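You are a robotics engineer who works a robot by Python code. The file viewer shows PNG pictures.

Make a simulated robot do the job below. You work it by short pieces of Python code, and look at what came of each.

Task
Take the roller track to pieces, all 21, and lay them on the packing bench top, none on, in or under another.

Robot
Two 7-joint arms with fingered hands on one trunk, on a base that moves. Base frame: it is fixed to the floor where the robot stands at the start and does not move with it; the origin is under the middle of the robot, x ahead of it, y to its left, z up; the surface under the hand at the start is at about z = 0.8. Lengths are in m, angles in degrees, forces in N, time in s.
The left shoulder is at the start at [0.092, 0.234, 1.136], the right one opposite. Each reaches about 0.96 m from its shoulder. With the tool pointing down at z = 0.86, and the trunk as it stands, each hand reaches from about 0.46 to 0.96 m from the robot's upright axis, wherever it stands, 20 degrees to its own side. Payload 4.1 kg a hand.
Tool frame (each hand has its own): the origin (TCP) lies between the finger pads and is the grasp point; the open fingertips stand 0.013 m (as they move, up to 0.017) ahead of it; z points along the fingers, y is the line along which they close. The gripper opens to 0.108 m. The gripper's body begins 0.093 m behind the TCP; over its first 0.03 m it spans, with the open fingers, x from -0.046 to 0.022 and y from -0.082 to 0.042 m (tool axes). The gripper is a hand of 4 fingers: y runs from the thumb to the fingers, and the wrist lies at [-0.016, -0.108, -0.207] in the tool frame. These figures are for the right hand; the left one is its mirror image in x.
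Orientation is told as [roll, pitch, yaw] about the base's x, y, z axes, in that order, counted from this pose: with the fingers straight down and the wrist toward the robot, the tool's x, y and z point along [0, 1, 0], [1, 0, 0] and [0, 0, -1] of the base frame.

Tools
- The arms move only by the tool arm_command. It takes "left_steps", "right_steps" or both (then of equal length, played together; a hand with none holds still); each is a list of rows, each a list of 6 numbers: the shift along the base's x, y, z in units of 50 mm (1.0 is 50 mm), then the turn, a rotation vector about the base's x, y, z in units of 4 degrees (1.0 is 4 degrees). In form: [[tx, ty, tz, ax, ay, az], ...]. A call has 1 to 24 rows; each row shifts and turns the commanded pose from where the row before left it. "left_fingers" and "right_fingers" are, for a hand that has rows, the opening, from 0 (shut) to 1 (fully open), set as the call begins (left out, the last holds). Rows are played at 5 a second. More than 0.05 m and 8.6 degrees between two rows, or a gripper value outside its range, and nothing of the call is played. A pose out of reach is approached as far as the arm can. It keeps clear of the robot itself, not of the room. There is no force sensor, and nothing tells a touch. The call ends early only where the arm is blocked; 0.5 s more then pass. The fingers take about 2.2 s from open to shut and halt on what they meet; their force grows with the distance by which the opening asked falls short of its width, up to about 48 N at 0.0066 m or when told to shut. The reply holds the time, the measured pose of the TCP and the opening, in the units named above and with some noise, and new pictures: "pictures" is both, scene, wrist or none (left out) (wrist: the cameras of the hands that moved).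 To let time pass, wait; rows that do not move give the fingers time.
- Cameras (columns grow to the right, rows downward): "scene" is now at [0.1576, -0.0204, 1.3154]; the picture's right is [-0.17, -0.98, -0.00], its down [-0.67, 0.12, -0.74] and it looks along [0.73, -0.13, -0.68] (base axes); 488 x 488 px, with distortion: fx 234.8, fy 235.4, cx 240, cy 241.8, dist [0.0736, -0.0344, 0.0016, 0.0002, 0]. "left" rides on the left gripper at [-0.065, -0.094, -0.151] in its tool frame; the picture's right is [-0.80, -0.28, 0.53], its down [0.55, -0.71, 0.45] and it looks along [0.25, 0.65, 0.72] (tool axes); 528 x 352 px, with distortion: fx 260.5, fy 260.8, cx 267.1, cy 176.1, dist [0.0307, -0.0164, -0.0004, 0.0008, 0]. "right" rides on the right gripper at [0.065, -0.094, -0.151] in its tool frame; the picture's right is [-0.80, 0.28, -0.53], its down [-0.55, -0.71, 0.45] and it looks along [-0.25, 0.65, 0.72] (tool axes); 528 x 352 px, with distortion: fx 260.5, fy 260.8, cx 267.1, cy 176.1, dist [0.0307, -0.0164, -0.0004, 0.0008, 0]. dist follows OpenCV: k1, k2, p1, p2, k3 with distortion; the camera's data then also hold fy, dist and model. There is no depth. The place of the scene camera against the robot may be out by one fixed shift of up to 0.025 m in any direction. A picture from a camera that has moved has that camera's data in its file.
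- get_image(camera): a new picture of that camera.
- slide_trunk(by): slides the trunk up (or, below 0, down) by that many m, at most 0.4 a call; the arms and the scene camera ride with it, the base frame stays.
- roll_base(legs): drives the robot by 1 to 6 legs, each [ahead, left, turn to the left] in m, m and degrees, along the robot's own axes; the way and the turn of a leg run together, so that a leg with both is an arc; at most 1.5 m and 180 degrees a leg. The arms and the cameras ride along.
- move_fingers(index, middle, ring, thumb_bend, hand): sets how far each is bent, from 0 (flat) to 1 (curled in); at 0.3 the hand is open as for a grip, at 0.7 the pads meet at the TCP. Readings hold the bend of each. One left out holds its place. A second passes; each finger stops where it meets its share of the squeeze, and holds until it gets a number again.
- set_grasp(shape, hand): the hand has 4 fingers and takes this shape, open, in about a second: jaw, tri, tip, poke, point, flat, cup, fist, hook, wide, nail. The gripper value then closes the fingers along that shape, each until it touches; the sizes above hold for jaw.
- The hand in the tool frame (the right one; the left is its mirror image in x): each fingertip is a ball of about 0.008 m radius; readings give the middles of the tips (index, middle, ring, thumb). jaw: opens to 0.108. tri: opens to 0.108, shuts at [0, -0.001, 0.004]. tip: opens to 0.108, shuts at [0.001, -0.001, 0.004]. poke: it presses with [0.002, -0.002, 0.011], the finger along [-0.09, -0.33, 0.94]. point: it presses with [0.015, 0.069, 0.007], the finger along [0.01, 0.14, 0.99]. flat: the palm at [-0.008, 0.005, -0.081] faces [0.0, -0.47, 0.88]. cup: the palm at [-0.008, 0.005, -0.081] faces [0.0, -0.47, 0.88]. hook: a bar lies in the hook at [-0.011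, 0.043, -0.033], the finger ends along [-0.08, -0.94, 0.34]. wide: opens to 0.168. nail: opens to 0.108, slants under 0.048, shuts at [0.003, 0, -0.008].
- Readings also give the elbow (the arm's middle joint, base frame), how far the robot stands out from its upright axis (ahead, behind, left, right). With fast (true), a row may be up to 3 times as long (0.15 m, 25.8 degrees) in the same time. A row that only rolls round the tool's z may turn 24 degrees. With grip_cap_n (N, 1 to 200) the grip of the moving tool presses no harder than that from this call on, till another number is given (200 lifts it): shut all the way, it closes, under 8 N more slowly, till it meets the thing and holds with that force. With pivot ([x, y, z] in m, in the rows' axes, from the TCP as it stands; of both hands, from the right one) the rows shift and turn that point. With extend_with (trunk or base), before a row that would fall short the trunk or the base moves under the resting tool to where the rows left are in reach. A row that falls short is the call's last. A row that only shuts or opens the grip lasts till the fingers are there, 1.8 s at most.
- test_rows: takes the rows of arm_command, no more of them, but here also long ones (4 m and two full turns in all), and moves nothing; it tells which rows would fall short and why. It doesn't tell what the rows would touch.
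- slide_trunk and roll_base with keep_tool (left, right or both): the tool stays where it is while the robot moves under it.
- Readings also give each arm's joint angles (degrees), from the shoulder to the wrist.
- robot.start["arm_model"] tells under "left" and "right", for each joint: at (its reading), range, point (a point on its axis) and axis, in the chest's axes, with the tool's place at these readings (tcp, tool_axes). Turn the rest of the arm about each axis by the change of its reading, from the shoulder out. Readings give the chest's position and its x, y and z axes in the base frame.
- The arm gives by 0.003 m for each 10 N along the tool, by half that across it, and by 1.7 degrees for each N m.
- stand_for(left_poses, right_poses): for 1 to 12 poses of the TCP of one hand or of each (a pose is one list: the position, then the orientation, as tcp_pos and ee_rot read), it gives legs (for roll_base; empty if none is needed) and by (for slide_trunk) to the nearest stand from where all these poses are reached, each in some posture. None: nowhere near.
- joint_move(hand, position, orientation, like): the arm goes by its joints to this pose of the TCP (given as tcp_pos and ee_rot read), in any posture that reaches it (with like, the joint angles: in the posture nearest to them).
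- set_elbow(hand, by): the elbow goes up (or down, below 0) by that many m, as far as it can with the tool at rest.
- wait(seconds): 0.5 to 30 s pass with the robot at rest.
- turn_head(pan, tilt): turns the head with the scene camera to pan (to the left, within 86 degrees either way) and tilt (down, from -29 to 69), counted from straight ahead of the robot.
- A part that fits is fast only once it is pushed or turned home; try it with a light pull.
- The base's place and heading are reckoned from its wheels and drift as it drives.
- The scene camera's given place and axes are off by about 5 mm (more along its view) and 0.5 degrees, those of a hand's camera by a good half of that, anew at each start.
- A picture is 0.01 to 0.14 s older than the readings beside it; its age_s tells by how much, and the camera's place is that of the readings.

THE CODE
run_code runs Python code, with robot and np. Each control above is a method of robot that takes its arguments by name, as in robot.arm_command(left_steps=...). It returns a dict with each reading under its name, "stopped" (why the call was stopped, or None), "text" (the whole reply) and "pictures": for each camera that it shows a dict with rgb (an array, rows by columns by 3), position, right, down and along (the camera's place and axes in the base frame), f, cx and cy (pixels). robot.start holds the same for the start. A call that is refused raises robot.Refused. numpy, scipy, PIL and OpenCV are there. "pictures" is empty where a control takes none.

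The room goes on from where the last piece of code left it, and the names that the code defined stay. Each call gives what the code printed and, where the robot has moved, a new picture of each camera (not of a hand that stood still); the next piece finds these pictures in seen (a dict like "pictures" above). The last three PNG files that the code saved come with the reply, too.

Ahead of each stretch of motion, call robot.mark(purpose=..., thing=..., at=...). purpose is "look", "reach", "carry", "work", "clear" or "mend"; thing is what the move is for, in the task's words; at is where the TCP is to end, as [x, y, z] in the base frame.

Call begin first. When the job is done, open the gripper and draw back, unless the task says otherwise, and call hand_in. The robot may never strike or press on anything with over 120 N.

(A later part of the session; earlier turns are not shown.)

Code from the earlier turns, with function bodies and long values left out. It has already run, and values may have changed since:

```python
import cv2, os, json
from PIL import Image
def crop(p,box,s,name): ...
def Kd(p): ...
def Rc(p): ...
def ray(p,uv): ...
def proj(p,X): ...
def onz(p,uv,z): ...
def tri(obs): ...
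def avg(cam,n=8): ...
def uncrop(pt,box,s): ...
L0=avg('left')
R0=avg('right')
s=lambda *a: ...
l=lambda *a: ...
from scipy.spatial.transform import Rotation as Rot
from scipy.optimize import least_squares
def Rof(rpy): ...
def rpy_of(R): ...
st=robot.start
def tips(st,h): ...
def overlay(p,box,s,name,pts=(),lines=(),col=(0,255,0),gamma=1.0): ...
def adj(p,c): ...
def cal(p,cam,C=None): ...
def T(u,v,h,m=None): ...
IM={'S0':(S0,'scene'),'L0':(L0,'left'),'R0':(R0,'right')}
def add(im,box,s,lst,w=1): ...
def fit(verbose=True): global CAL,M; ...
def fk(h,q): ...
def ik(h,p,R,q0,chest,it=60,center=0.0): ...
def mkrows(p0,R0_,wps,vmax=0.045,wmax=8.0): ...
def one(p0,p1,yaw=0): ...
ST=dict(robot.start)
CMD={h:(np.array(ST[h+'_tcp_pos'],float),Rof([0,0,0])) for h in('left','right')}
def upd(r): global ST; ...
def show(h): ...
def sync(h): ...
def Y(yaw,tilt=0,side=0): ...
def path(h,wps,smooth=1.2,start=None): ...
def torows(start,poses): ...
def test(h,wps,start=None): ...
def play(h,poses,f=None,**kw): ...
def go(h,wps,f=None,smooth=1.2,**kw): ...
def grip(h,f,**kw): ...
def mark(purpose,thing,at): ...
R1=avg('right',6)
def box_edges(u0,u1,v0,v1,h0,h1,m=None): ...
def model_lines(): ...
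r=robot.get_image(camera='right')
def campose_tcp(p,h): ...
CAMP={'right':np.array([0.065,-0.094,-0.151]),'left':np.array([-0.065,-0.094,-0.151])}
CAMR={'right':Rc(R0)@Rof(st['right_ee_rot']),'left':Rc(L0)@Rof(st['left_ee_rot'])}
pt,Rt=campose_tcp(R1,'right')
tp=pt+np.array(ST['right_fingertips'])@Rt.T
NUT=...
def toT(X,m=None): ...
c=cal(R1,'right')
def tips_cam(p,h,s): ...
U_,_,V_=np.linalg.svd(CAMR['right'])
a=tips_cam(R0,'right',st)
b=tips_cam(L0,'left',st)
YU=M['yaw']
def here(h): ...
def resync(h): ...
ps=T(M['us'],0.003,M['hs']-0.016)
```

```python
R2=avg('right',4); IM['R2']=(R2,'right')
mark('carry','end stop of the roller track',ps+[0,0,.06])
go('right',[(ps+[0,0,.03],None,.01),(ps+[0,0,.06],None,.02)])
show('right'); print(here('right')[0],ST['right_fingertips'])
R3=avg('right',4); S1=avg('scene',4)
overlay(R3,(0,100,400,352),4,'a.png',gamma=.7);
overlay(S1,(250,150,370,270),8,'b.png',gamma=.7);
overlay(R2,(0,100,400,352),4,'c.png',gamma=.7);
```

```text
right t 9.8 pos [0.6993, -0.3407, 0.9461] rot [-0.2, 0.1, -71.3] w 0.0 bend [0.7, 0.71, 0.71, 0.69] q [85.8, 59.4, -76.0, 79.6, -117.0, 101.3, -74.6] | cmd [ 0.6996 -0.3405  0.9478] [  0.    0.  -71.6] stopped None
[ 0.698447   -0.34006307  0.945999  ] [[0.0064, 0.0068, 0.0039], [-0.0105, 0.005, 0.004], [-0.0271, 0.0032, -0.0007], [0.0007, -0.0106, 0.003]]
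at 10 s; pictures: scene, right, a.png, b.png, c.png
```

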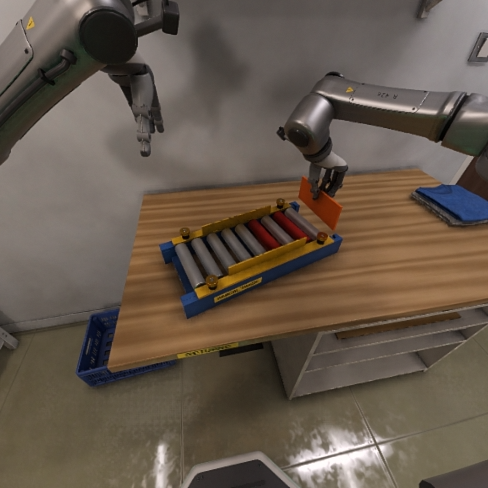

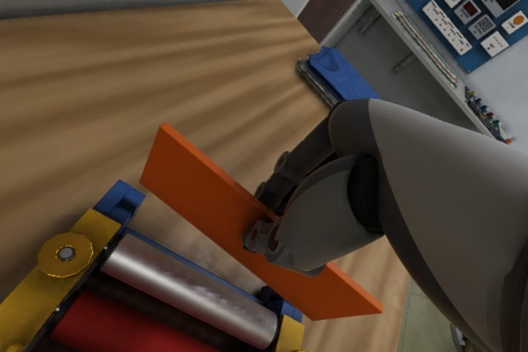

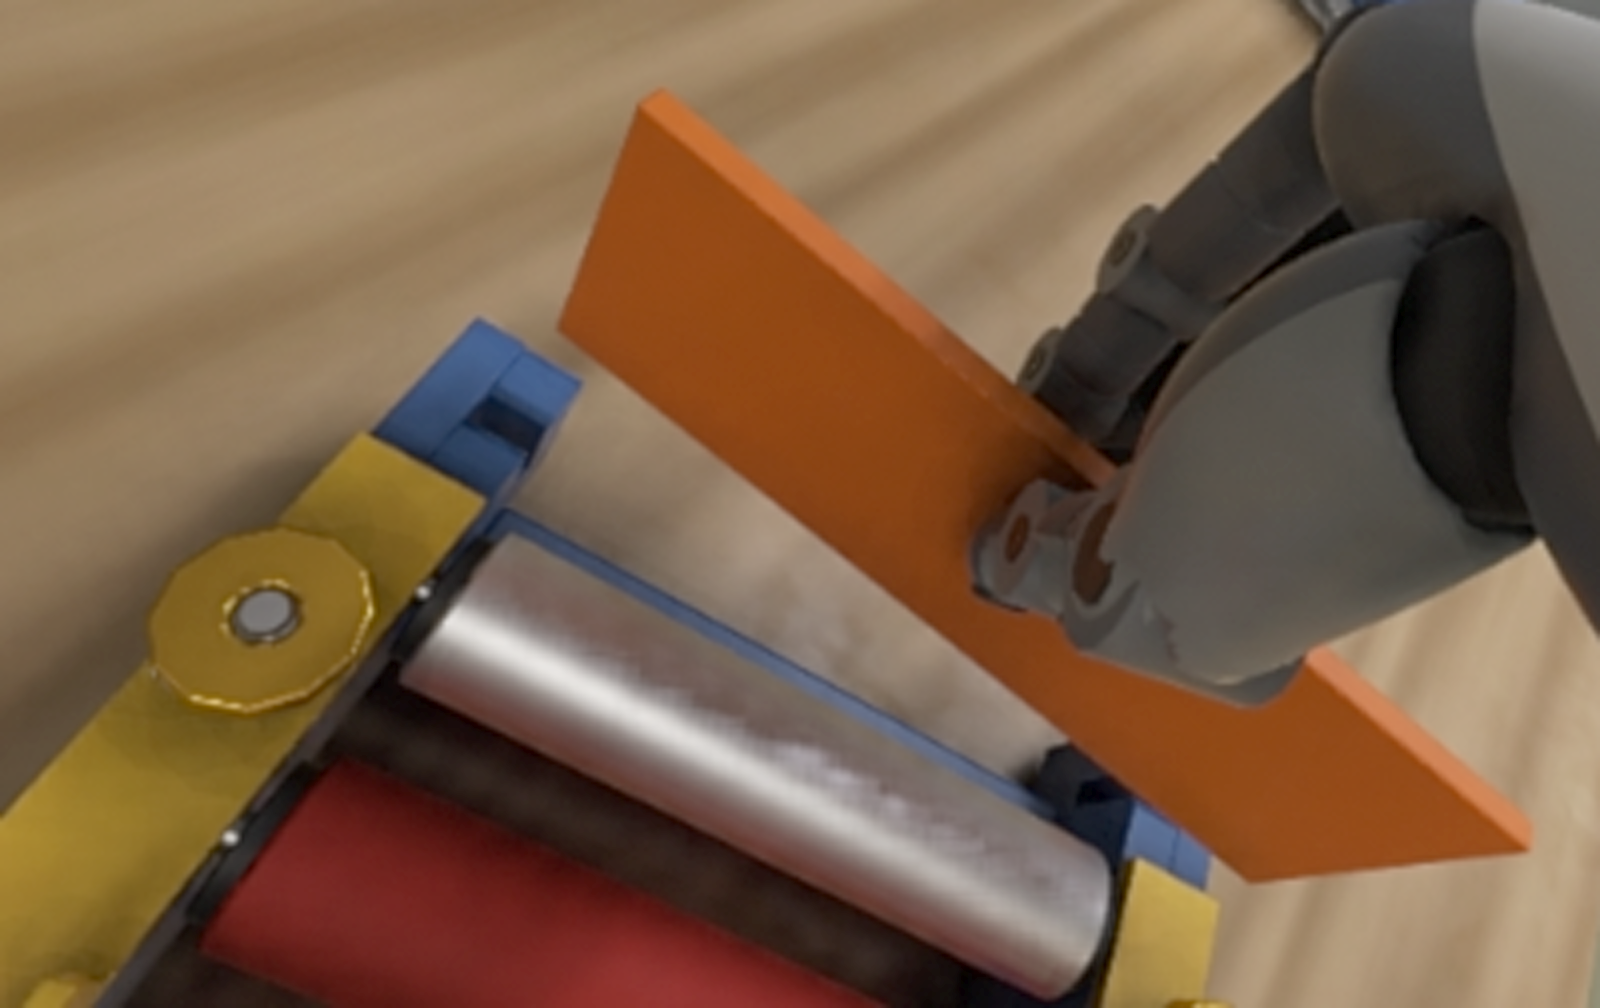

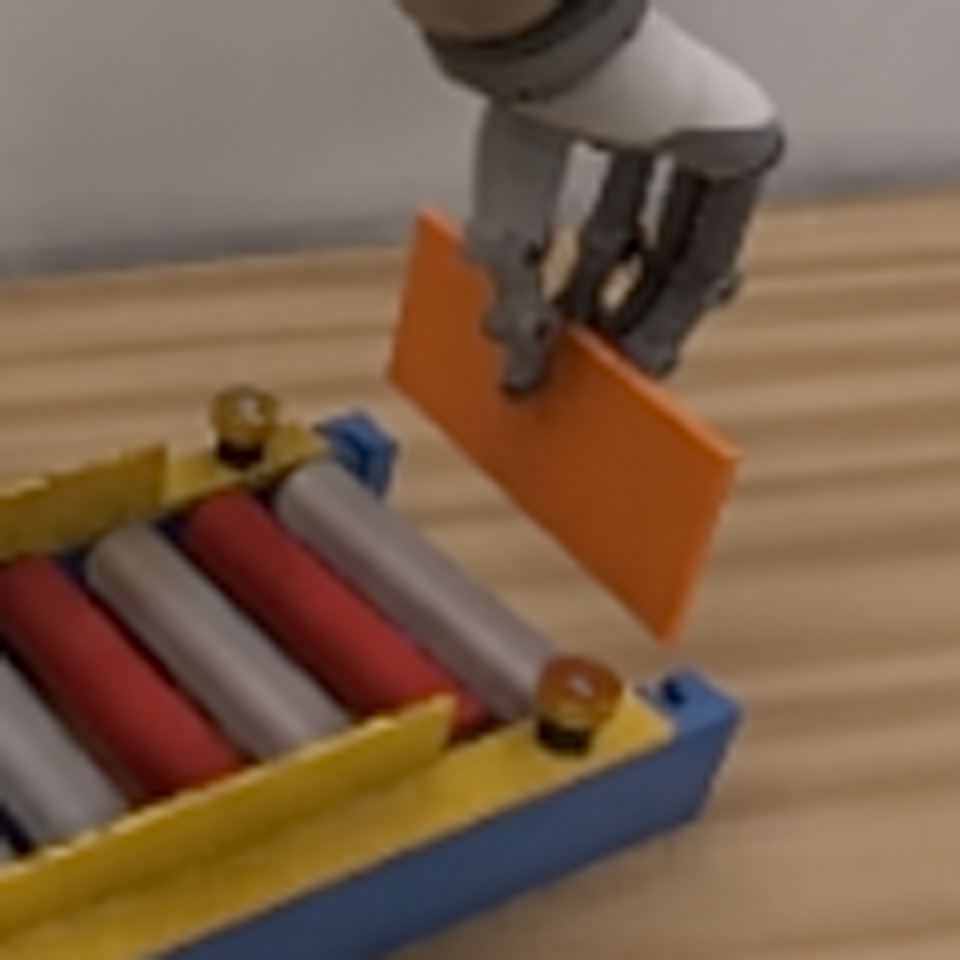

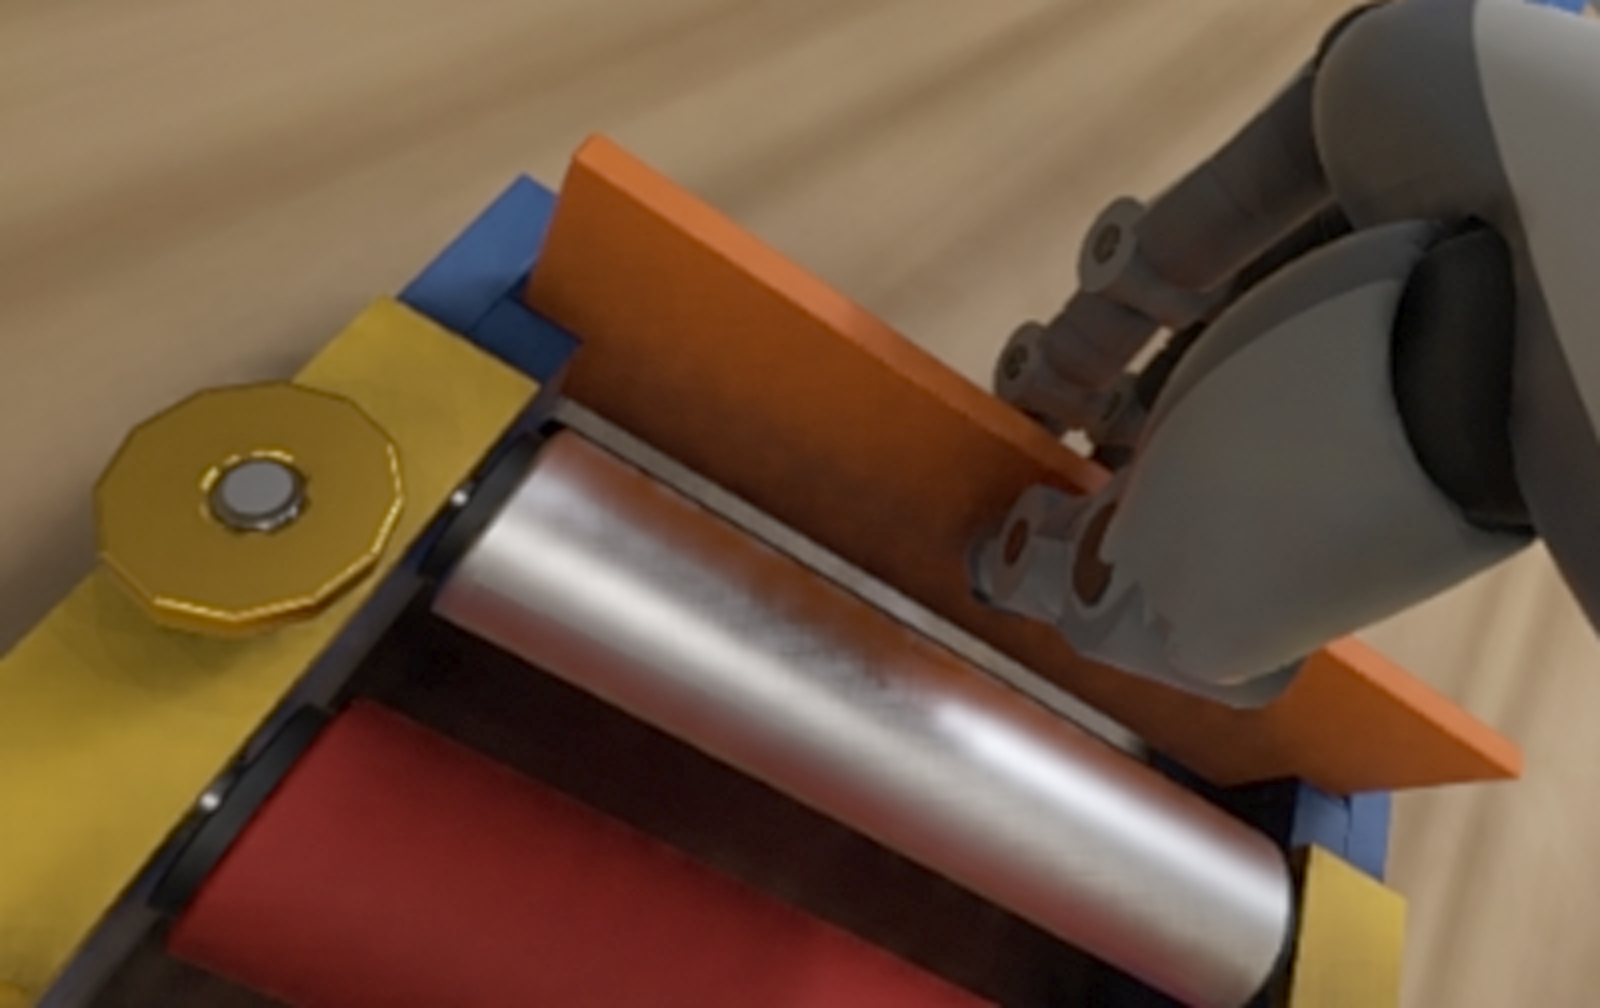

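```python
IM['R3']=(R3,'right')
add('R3',(0,100),4,[('uk,vk,hk',(265,611)),('Ls,Wo,H+ts',(362,432)),('Ls,Wi,H+ts',(485,498)),('L,Wo,H',(478,317)),('L,Wi,H',(583,382)),('Ls,-Wi,H+ts',(1133,857)),('Ls,-Wo,H+ts',(1218,905))])
add('R2',(0,100),4,[('uk,vk,hk',(256,488)),('Ls,Wo,H+ts',(383,294)),('Ls,Wi,H+ts',(538,381)),('L,Wo,H',(524,174)),('Ls,-Wi,H+ts',(1312,843)),('Ls,-Wo,H+ts',(1406,900))],0.7)
fit()
c=cal(R3,'right'); cs=cal(S1,'scene'); pt,Rt=campose_tcp(R3,'right')
def plate(x):
    R=Rot.from_rotvec(x[3:6]).as_matrix(); w=0.095
    return np.array([[w,0,0],[w,0,x[6]],[-w,0,x[6]],[-w,0,0]])@R.T+x[:3]
o1=np.array([uncrop(p,(0,100),4) for p in[(641,102),(558,328),(1251,883),(1530,850)]])
o2=np.array([uncrop(p,(250,150),8) for p in[(418,214),(387,377),(668,643),(733,464)]])
f=lambda x:np.r_[(proj(c,pt+plate(x)@Rt.T)-o1).ravel(),0.7*(proj(cs,pt+plate(x)@Rt.T)-o2).ravel()]
s_=least_squares(f,[0,-.003,-.016,0,0,0,.06]); PL=plate(s_.x); print(s_.fun.round(1),s_.x[6],np.degrees(s_.x[3:6]),PL.round(4))
Rpl=Rot.from_rotvec(s_.x[3:6]).as_matrix()
for tilt in (60,70,80):
    Rf=Y(-180,tilt)@Rpl.T
    c_=PL@Rf.T; print(tilt,rpy_of(Rf).round(1),c_.round(3).tolist())
    tg=np.array([0.425,-0.39,M['zt']+0.003-c_[1,2]]); print(tg,test('right',[([0.55,-0.44,0.96],Y(-125,30)),(tg+[0,0,.05],Rf),(tg,Rf),(tg+[-.04,0,0],Rf)]))
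```

```text
R0 Ls,-Wo,H+ts [ 0.2 -1.2]
S0 [0.57919699 0.07410624 1.14393039] [ 0.1 -0.8]
S0 [ 0.55559255 -0.47149265  1.14217522] [-1.2 -0.3]
S0 [ 0.55529278 -0.45249286  1.14230891] [0.9 0.4]
R1 uk,vk,hk [0.2 1.9]
R1 Ls,Wo,H+ts [-0.1  1.5]
R1 Ls,Wi,H+ts [0.2 1. ]
R1 L,Wo,H [-0.1  1.4]
R1 Ls,-Wi,H+ts [-0.5  0.9]
R1 Ls,-Wo,H+ts [0.2 1.6]
R1 [ 0.70814367 -0.364007    0.95136574] [0.7 0.8]
R0 [ 0.55538309 -0.4722089   1.14173902] [0.6 0.8]
R0 [ 0.55519306 -0.4905094   1.14543707] [0.3 2.5]
R3 uk,vk,hk [ 0.8 -1.1]
R3 Ls,Wo,H+ts [ 0.4 -0.9]
R3 Ls,-Wi,H+ts [ 0.4 -1. ]
R3 Ls,-Wo,H+ts [-0.6 -1.7]
R2 uk,vk,hk [-1.2 -0.4]
R2 Ls,Wo,H+ts [-1.1 -1.1]
R2 L,Wo,H [-1.4 -0.6]
{'cx': (0.627, 0.0007), 'cy': (-0.1341, 0.0005), 'yaw': (-71.4362, 0.1299), 'zt': (0.807, 0.0014), 'L': (0.2345, 0.0005), 'Wo': (0.109, 0.0004), 'Wi': (0.0835, 0.0003), 'H': (0.0512, 0.0012), 'Ls': (0.1997, 0.0004), 'ts': (0.007, 0.0008), 'Lf': (0.1139, 0.0005), 'hf': (0.0887, 0.0014), 'vf': (0.0849, 0.0006), 'uk': (0.1609, 0.0005), 'vk': (0.0963, 0.0004), 'hk': (0.085, 0.0013), 'us': (0.2184, 0.0006), 'ws': (0.0956, 0.0005), 'hs': (0.0975, 0.0014)}
scene [-0.011  -0.0021 -0.001 ] [0.22 0.5  0.52]
left [ 0.001  -0.0015 -0.0003] [-0.16  0.05  0.09]
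right [0.0013 0.0019 0.0015] [ 0.02 -0.04  0.38]
[ 0.2  0.2  0.  -0.   0.  -0.1 -0.  -0.1 -0.  -0.6 -0.1 -0.  -0.5  0.1
 -0.8 -0.5] 0.07408086868642617 [ 0.86224879 -1.68496369  9.42236112] [[ 0.0913  0.0111 -0.0156]
 [ 0.0892  0.0098  0.0585]
 [-0.0981 -0.0212  0.0527]
 [-0.0961 -0.02   -0.0214]]
60 [  17.    57.7 -162.2] [[-0.014, -0.091, 0.013], [0.05, -0.091, -0.024], [0.05, 0.099, -0.024], [-0.014, 0.099, 0.013]]
[ 0.425      -0.39        0.83421888] every row is in reach
70 [  24.8   67.1 -155.2] [[-0.016, -0.091, 0.01], [0.054, -0.091, -0.015], [0.054, 0.099, -0.015], [-0.016, 0.099, 0.01]]
[ 0.425      -0.39        0.82510028] right hand would fall short: row 2, 4 (row 2: joint 4 at its end (1 is at the shoulder); short by 0.009 m and 3.0 degrees; the last pose is in reach with the trunk moved by 0.05 m; with extend_with the robot looks for a place from which the rows are in reach)
80 [  41.8   75.6 -139.1] [[-0.017, -0.091, 0.007], [0.056, -0.091, -0.006], [0.056, 0.099, -0.006], [-0.017, 0.099, 0.007]]
[ 0.425      -0.39        0.81552248] right hand would fall short: row 2, 4 (row 2: joint 4 at its end (1 is at the shoulder); short by 0.024 m and 10.0 degrees; another posture of the arm reaches the last pose; with extend_with the robot looks for a place from which the rows are in reach)
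at 10 s; pictures: scene
```

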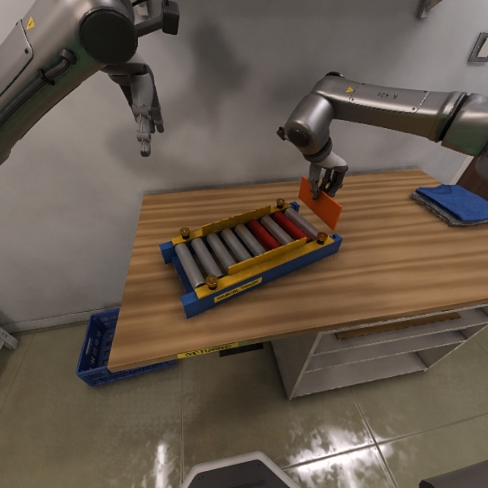

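```python
Rf=Y(-180,57)@Rpl.T; c_=PL@Rf.T
tg=np.array([0.452,-0.41,M['zt']+0.003-c_[1,2]]); print(tg)
wp=[([0.64,-0.42,0.965],Y(-100,12)),(tg+[0.01,0,.06],Rf),(tg,Rf,.015)]
tt=test('right',wp+[(tg+[-.05,0,0.0],Rf)]); print(tt)
if tt.startswith('every'):
    mark('carry','end stop of the roller track',tg)
    go('right',wp,smooth=2); show('right'); print(here('right')[0],ST['right_fingertips'],ST['right_elbow'])
    overlay(avg('scene',3),(300,200,488,380),6,'a.png',gamma=.7);
```

```text
[ 0.452      -0.41        0.83682298]
every row is in reach
right t 14.5 pos [0.4506, -0.4099, 0.8363] rot [15.8, 54.6, -163.2] w 0.0 bend [0.7, 0.71, 0.71, 0.68] q [49.7, 98.2, -68.2, 132.8, -117.7, 62.1, 53.1] | cmd [ 0.452  -0.41    0.8368] [  15.4   54.9 -163.5] stopped None
[ 0.45075812 -0.40931764  0.83416699] [[0.0064, 0.0068, 0.0039], [-0.0105, 0.005, 0.004], [-0.0276, 0.0023, 0.0001], [0.0011, -0.0091, 0.0028]] [0.1624, -0.6067, 1.1927]
at 14 s; pictures: scene, right, a.png
```

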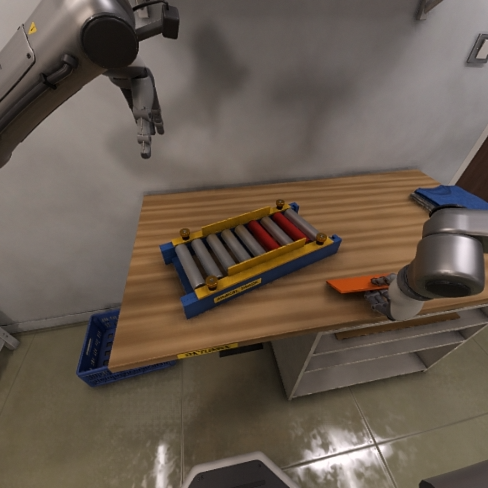

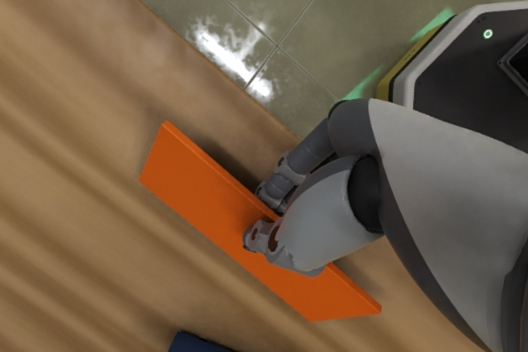

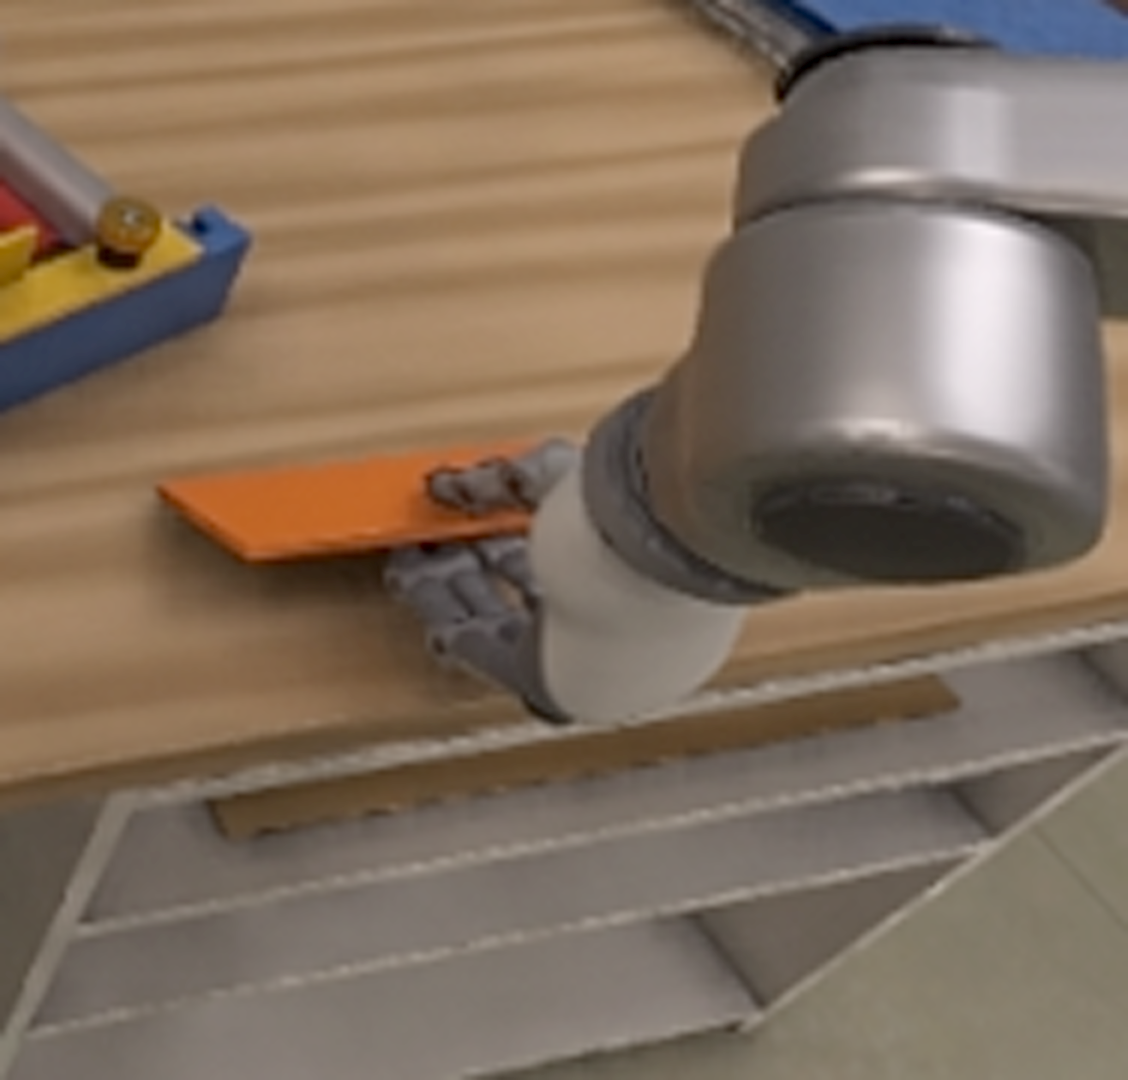

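```python
mark('clear','end stop of the roller track',tg+[-.04,0,0])
upd(robot.move_fingers(thumb_bend=0.5,hand='right')); show('right')
a=avg('right',2)
play('right',[(tg+[-.022,0,-0.001],Rf),(tg+[-.042,0,0.0],Rf)]); show('right')
b=avg('right',2)
Image.fromarray(np.vstack([cv2.resize(x['rgb'],None,fx=2,fy=2) for x in(a,b)])).save('a.png')
overlay(avg('scene',3),(300,200,488,380),6,'b.png',gamma=.7);
```

```text
right t 15.5 pos [0.4507, -0.4099, 0.8367] rot [15.8, 54.6, -163.1] w 0.027 bend [0.7, 0.7, 0.71, 0.55] q [49.8, 98.2, -68.2, 132.8, -117.6, 62.1, 53.1] | cmd [ 0.452  -0.41    0.8368] [  15.4   54.9 -163.5] stopped None
right t 16.4 pos [0.4097, -0.4091, 0.8362] rot [15.9, 54.7, -163.1] w 0.027 bend [0.7, 0.7, 0.71, 0.55] q [46.9, 102.6, -68.5, 139.2, -121.0, 60.4, 57.1] | cmd [ 0.41   -0.41    0.8368] [  15.4   54.9 -163.5] stopped None
at 16 s; pictures: scene, right, a.png, b.png
```

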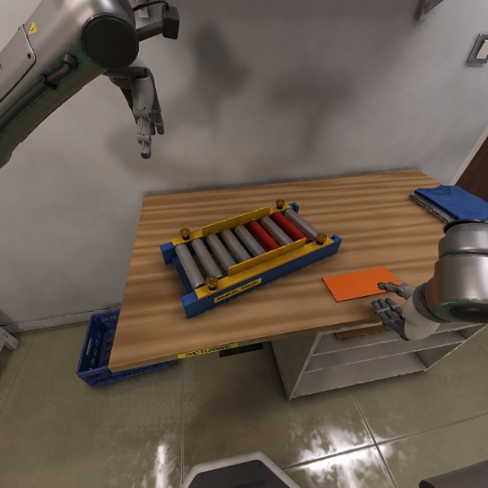

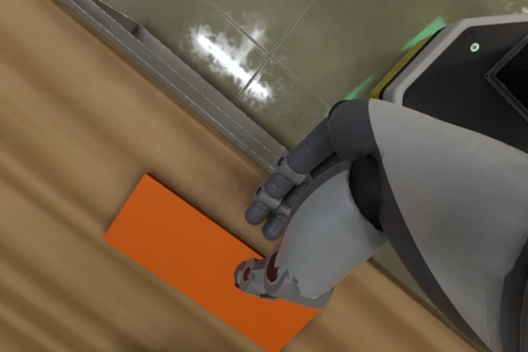

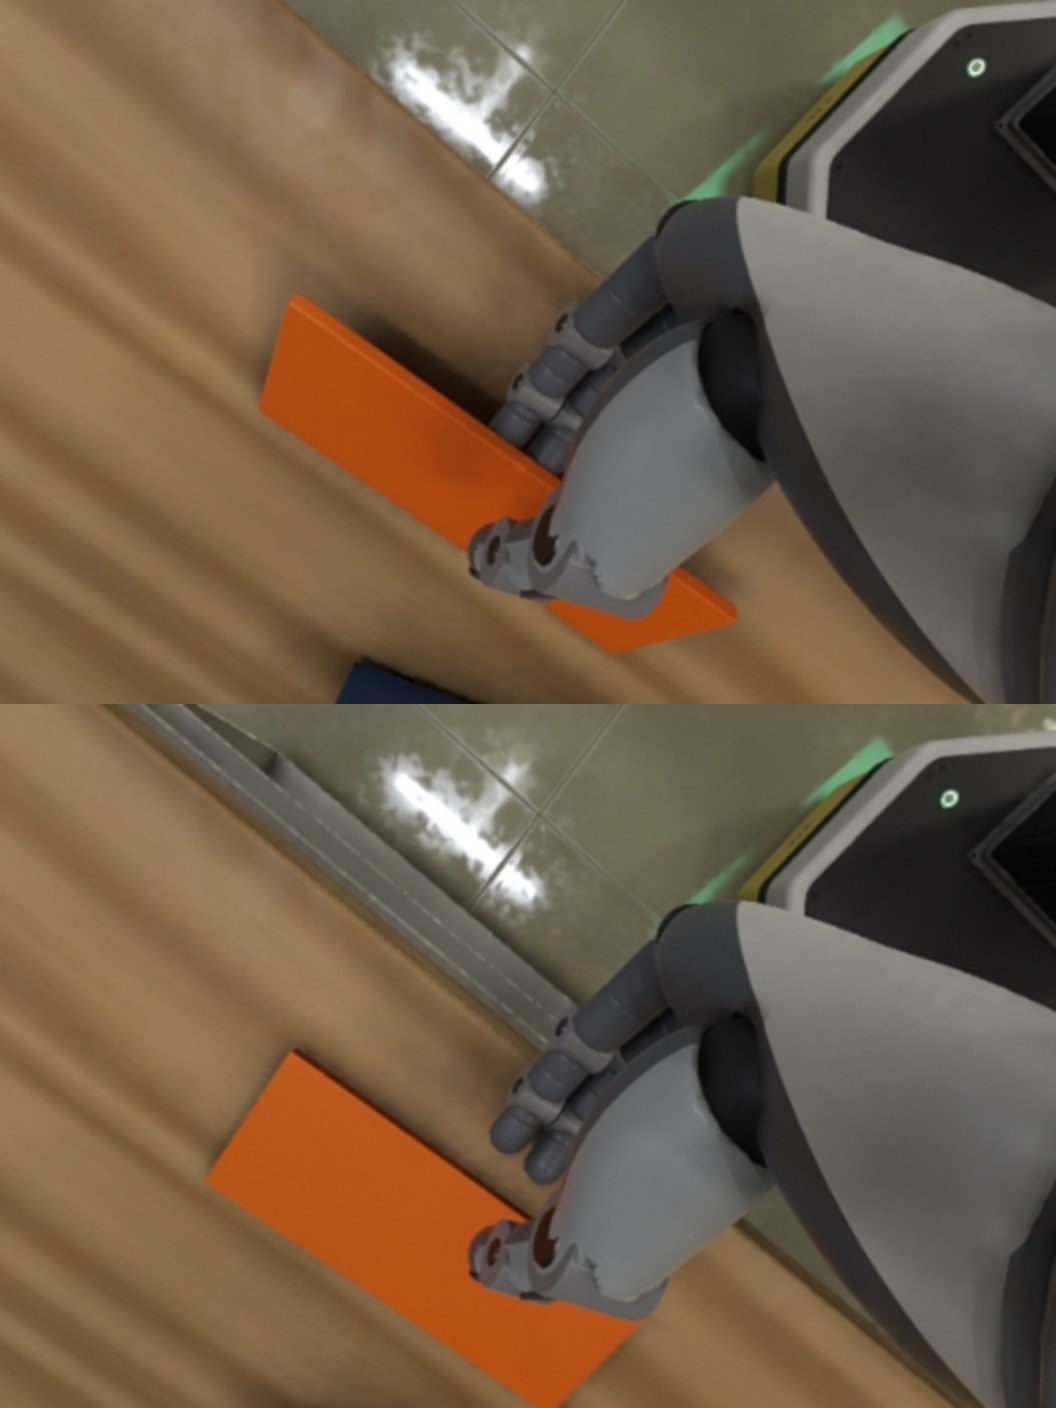

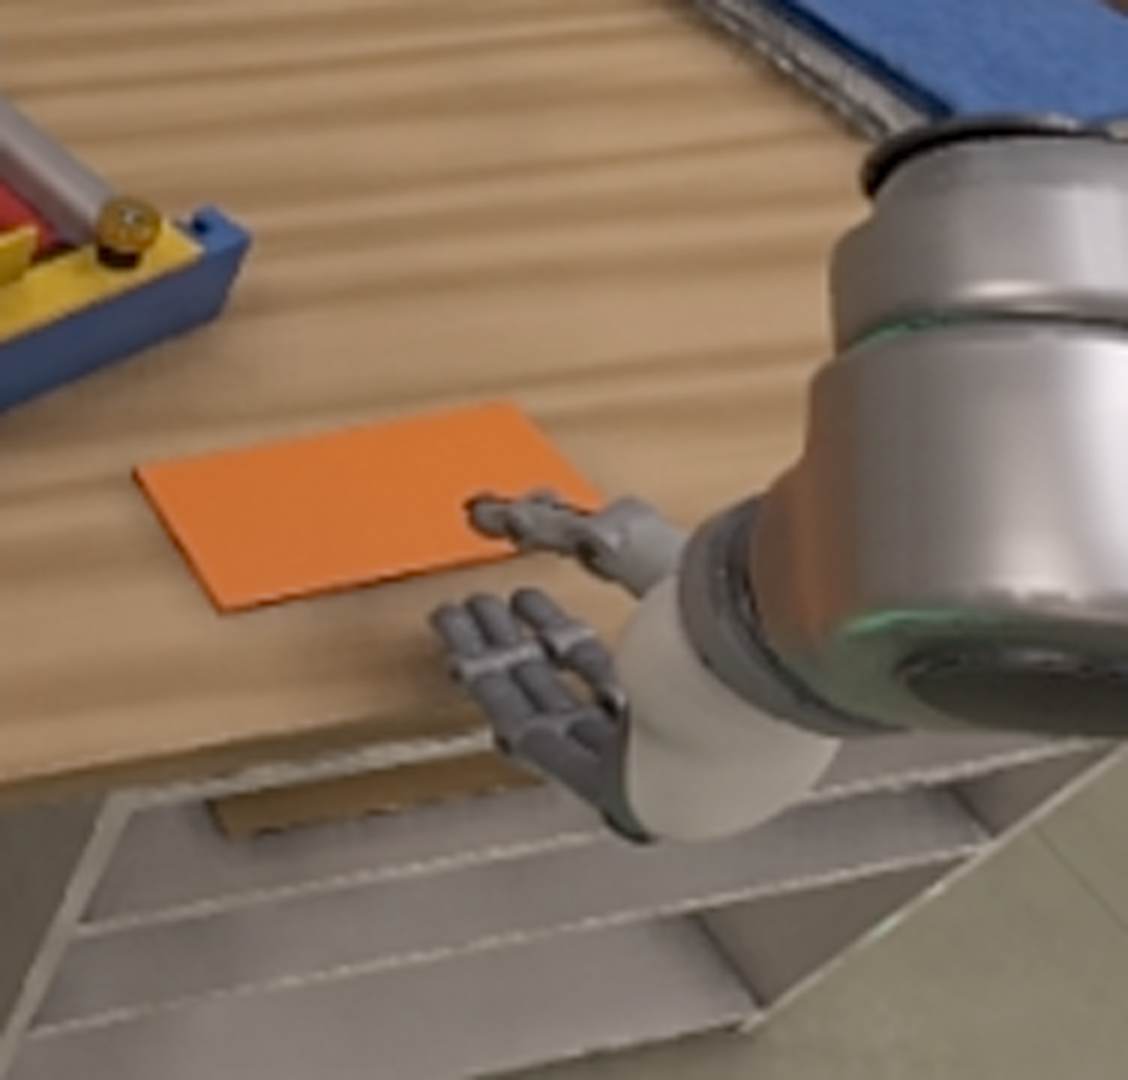

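```python
def nuts(): return {'NL':T(-M['uk'],-M['vk'],M['hk']),'FL':T(-M['uk'],M['vk'],M['hk']),'NR':T(M['uk'],-M['vk'],M['hk']),'FR':T(M['uk'],M['vk'],M['hk'])}
NUT=nuts(); print(NUT)
def yawtest(h,pre,pos,y0,dy,step=10):
    wps=list(pre)+[(pos,Y(y0))]+[(pos,Y(y0+np.sign(dy)*step*i)) for i in range(1,int(abs(dy)/step)+1)]
    return len(pre)+1,test(h,wps[:24])
n=NUT['NR']
for y0 in(-220,-240,-260,-280):
    print(y0,yawtest('right',[([0.47,-0.39,0.93],Y(-190,25)),(n+[0,0,.05],Y(y0))],n-[0,0,.002],y0,315,15))
```

```text
{'NL': array([ 0.48443372, -0.01223228,  0.89200642]), 'FL': array([0.66702686, 0.04908871, 0.89200642]), 'NR': array([ 0.58688747, -0.31730485,  0.89200642]), 'FR': array([ 0.76948061, -0.25598385,  0.89200642])}
-220 (3, 'right hand would fall short: row 20, 21, 22, 23, 24 (row 20: joint 7 at its end (1 is at the shoulder); short by 0.0 m and 8.0 degrees; another posture of the arm reaches the last pose; with extend_with the robot looks for a place from which the rows are in reach)')
-240 (3, 'right hand would fall short: row 22, 23, 24 (row 22: joint 7 at its end (1 is at the shoulder); short by 0.0 m and 18.0 degrees; another posture of the arm reaches the last pose; with extend_with the robot looks for a place from which the rows are in reach)')
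-260 (3, 'right hand would fall short: row 23, 24 (row 23: joint 7 at its end (1 is at the shoulder); short by 0.0 m and 13.0 degrees; another posture of the arm reaches the last pose; with extend_with the robot looks for a place from which the rows are in reach)')
-280 (3, 'right hand would fall short: row 24 (row 24: joint 7 at its end (1 is at the shoulder); short by 0.001 m and 8.0 degrees; another posture of the arm reaches the last pose; with extend_with the robot looks for a place from which the rows are in reach)')
at 16 s; pictures: scene
```

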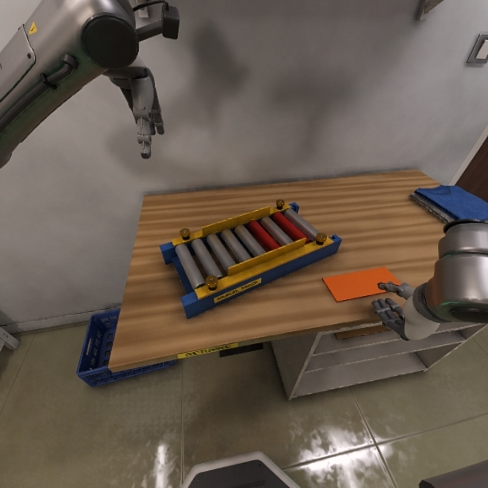

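```python
mark('reach','near right nut of the roller track',n+[0,0,.045])
go('right',[([0.44,-0.40,0.90],Y(-180,40)@Rpl.T),(n+[0,0,.055],Y(-262)),(n+[0,0,.045],Y(-262),.02)],smooth=2); show('right')
upd(robot.set_grasp(shape='tri',hand='right')); show('right'); print(ST['right_fingertips'])
R4=avg('right',4); S2=avg('scene',4)
overlay(cal(R4,'right'),(0,0,528,352),3,'a.png',list(NUT.values()),gamma=.7);
overlay(cal(S2,'scene'),(270,150,400,280),8,'b.png',list(NUT.values()),gamma=.7);
```

```text
right t 20.4 pos [0.5857, -0.3167, 0.9352] rot [0.2, 0.1, 98.3] w 0.0281 bend [0.7, 0.7, 0.71, 0.55] q [65.1, 73.9, -65.6, 80.1, -50.9, 78.9, 96.1] | cmd [ 0.5869 -0.3173  0.937 ] [ 0.  0. 98.] stopped None
right t 21.3 pos [0.5857, -0.3166, 0.9352] rot [0.2, 0.1, 98.3] w 0.1074 bend [0.32, 0.31, 0.94, 0.3] q [65.1, 73.9, -65.6, 80.1, -50.9, 78.9, 96.1] | cmd [ 0.5869 -0.3173  0.937 ] [ 0.  0. 98.] stopped None
[[0.0088, 0.0585, 0.0055], [-0.0103, 0.0602, 0.0053], [-0.027, -0.0083, -0.0573], [-0.0068, -0.06, 0.0022]]
at 21 s; pictures: scene, right, a.png, b.png
```

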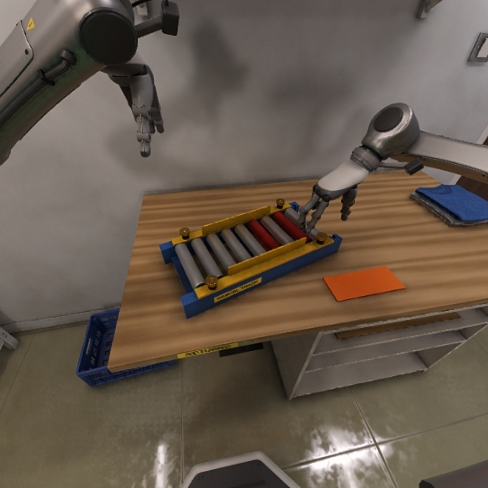

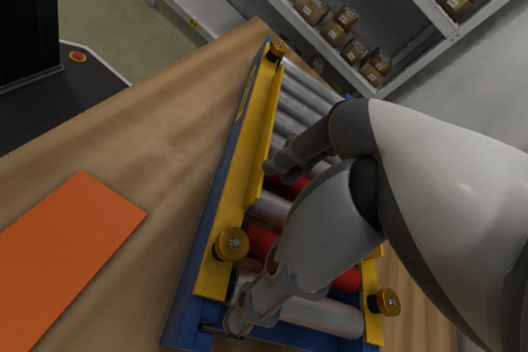

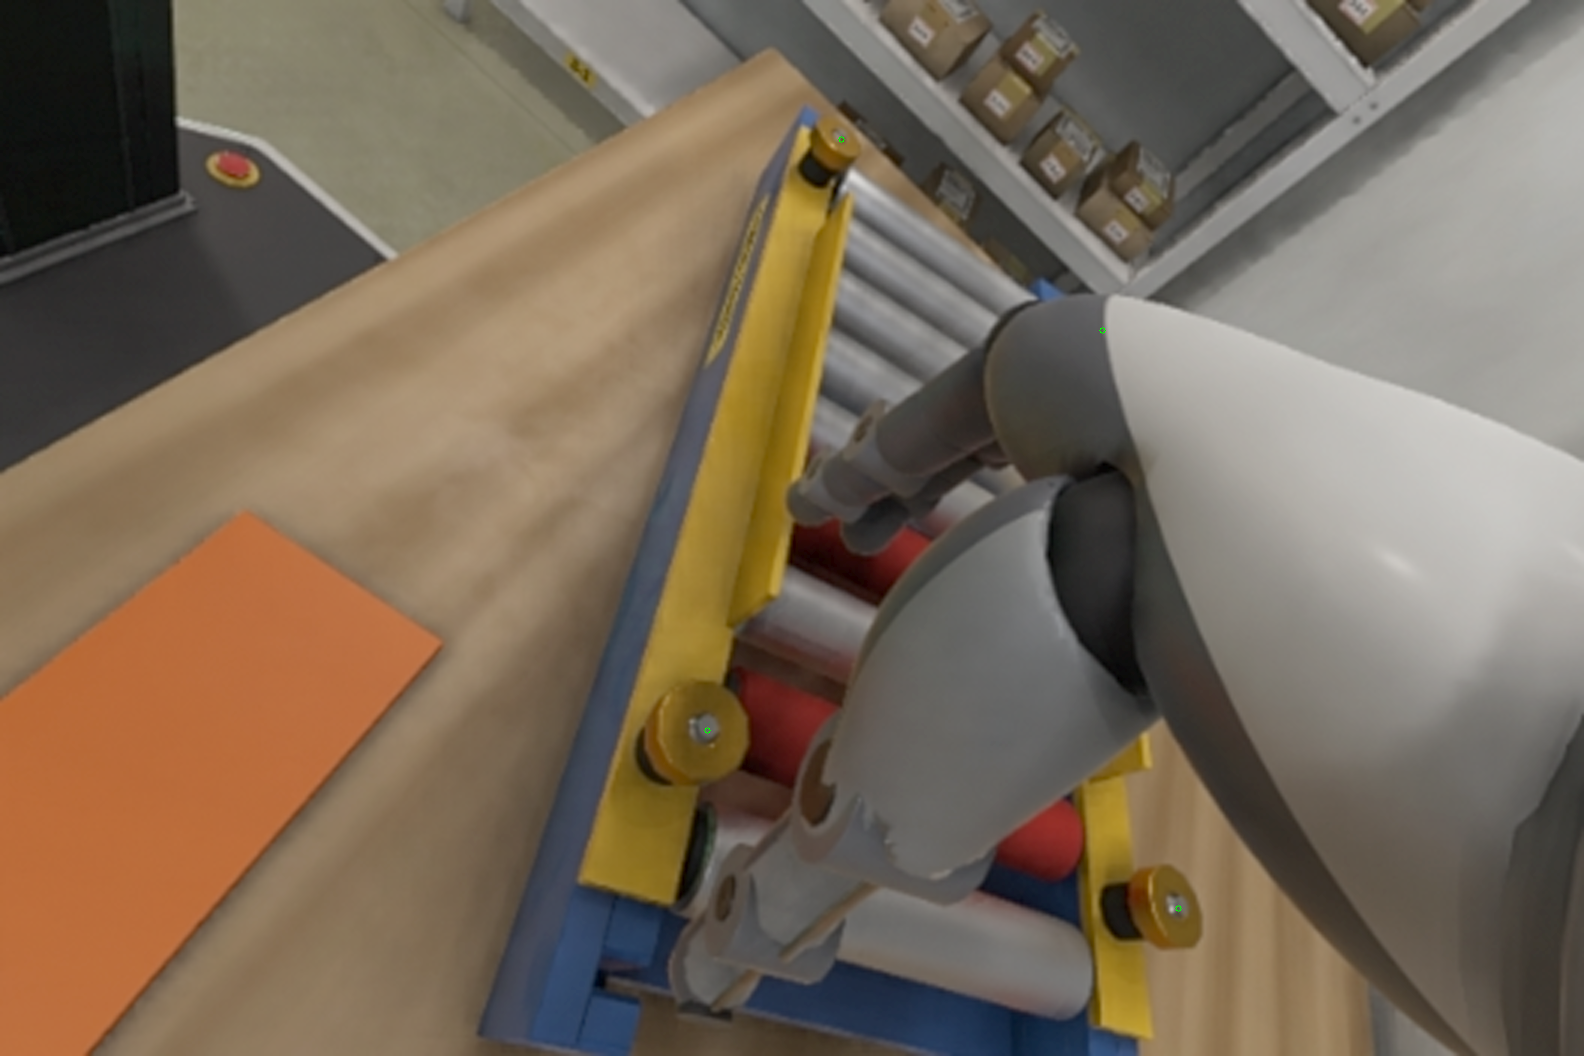

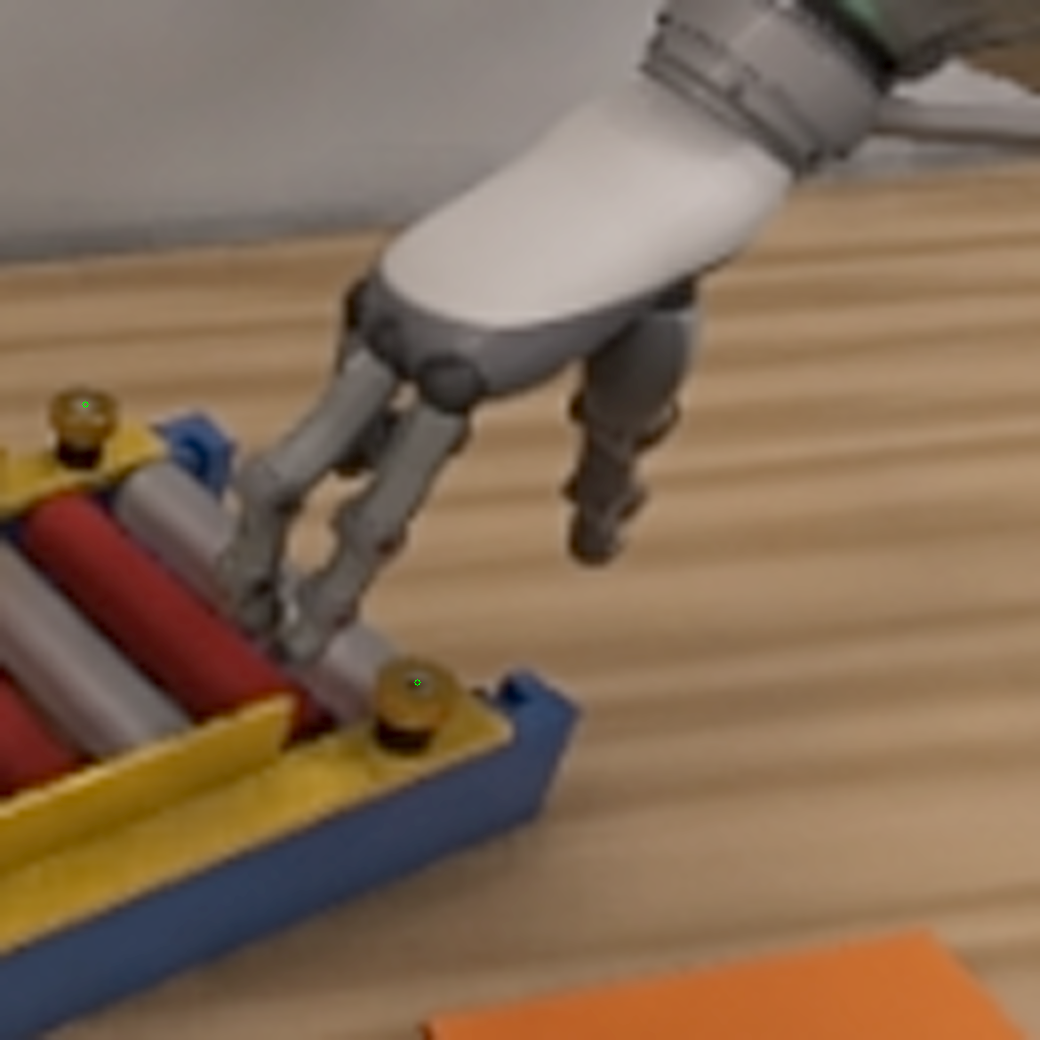

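```python
R4=avg('right',10)
c=cal(R4,'right')
def circ(C,r,n=24): 
    P=[C+r*np.array([np.cos(a),np.sin(a),0]) for a in np.linspace(0,2*np.pi,n+1)]; return list(zip(P[:-1],P[1:]))
a=overlay(c,(200,215,265,280),12,None,[NUT['NR']-[0,0,d] for d in(0,.005,.01,.015,.02,.027)],gamma=.5)
b=overlay(c,(355,270,420,335),12,None,[NUT['FR']-[0,0,d] for d in(0,.005,.01,.015,.02,.027)],gamma=.5)
Image.fromarray(np.hstack([a,b])).save('a.png')
overlay(c,(255,30,300,75),18,'b.png',[NUT['NL']-[0,0,d] for d in(0,.005,.01,.015,.02,.027)],gamma=.5);
overlay(c,(150,270,400,352),6,'c.png',gamma=.5);
```

```text
at 21 s; pictures: a.png, b.png, c.png
```

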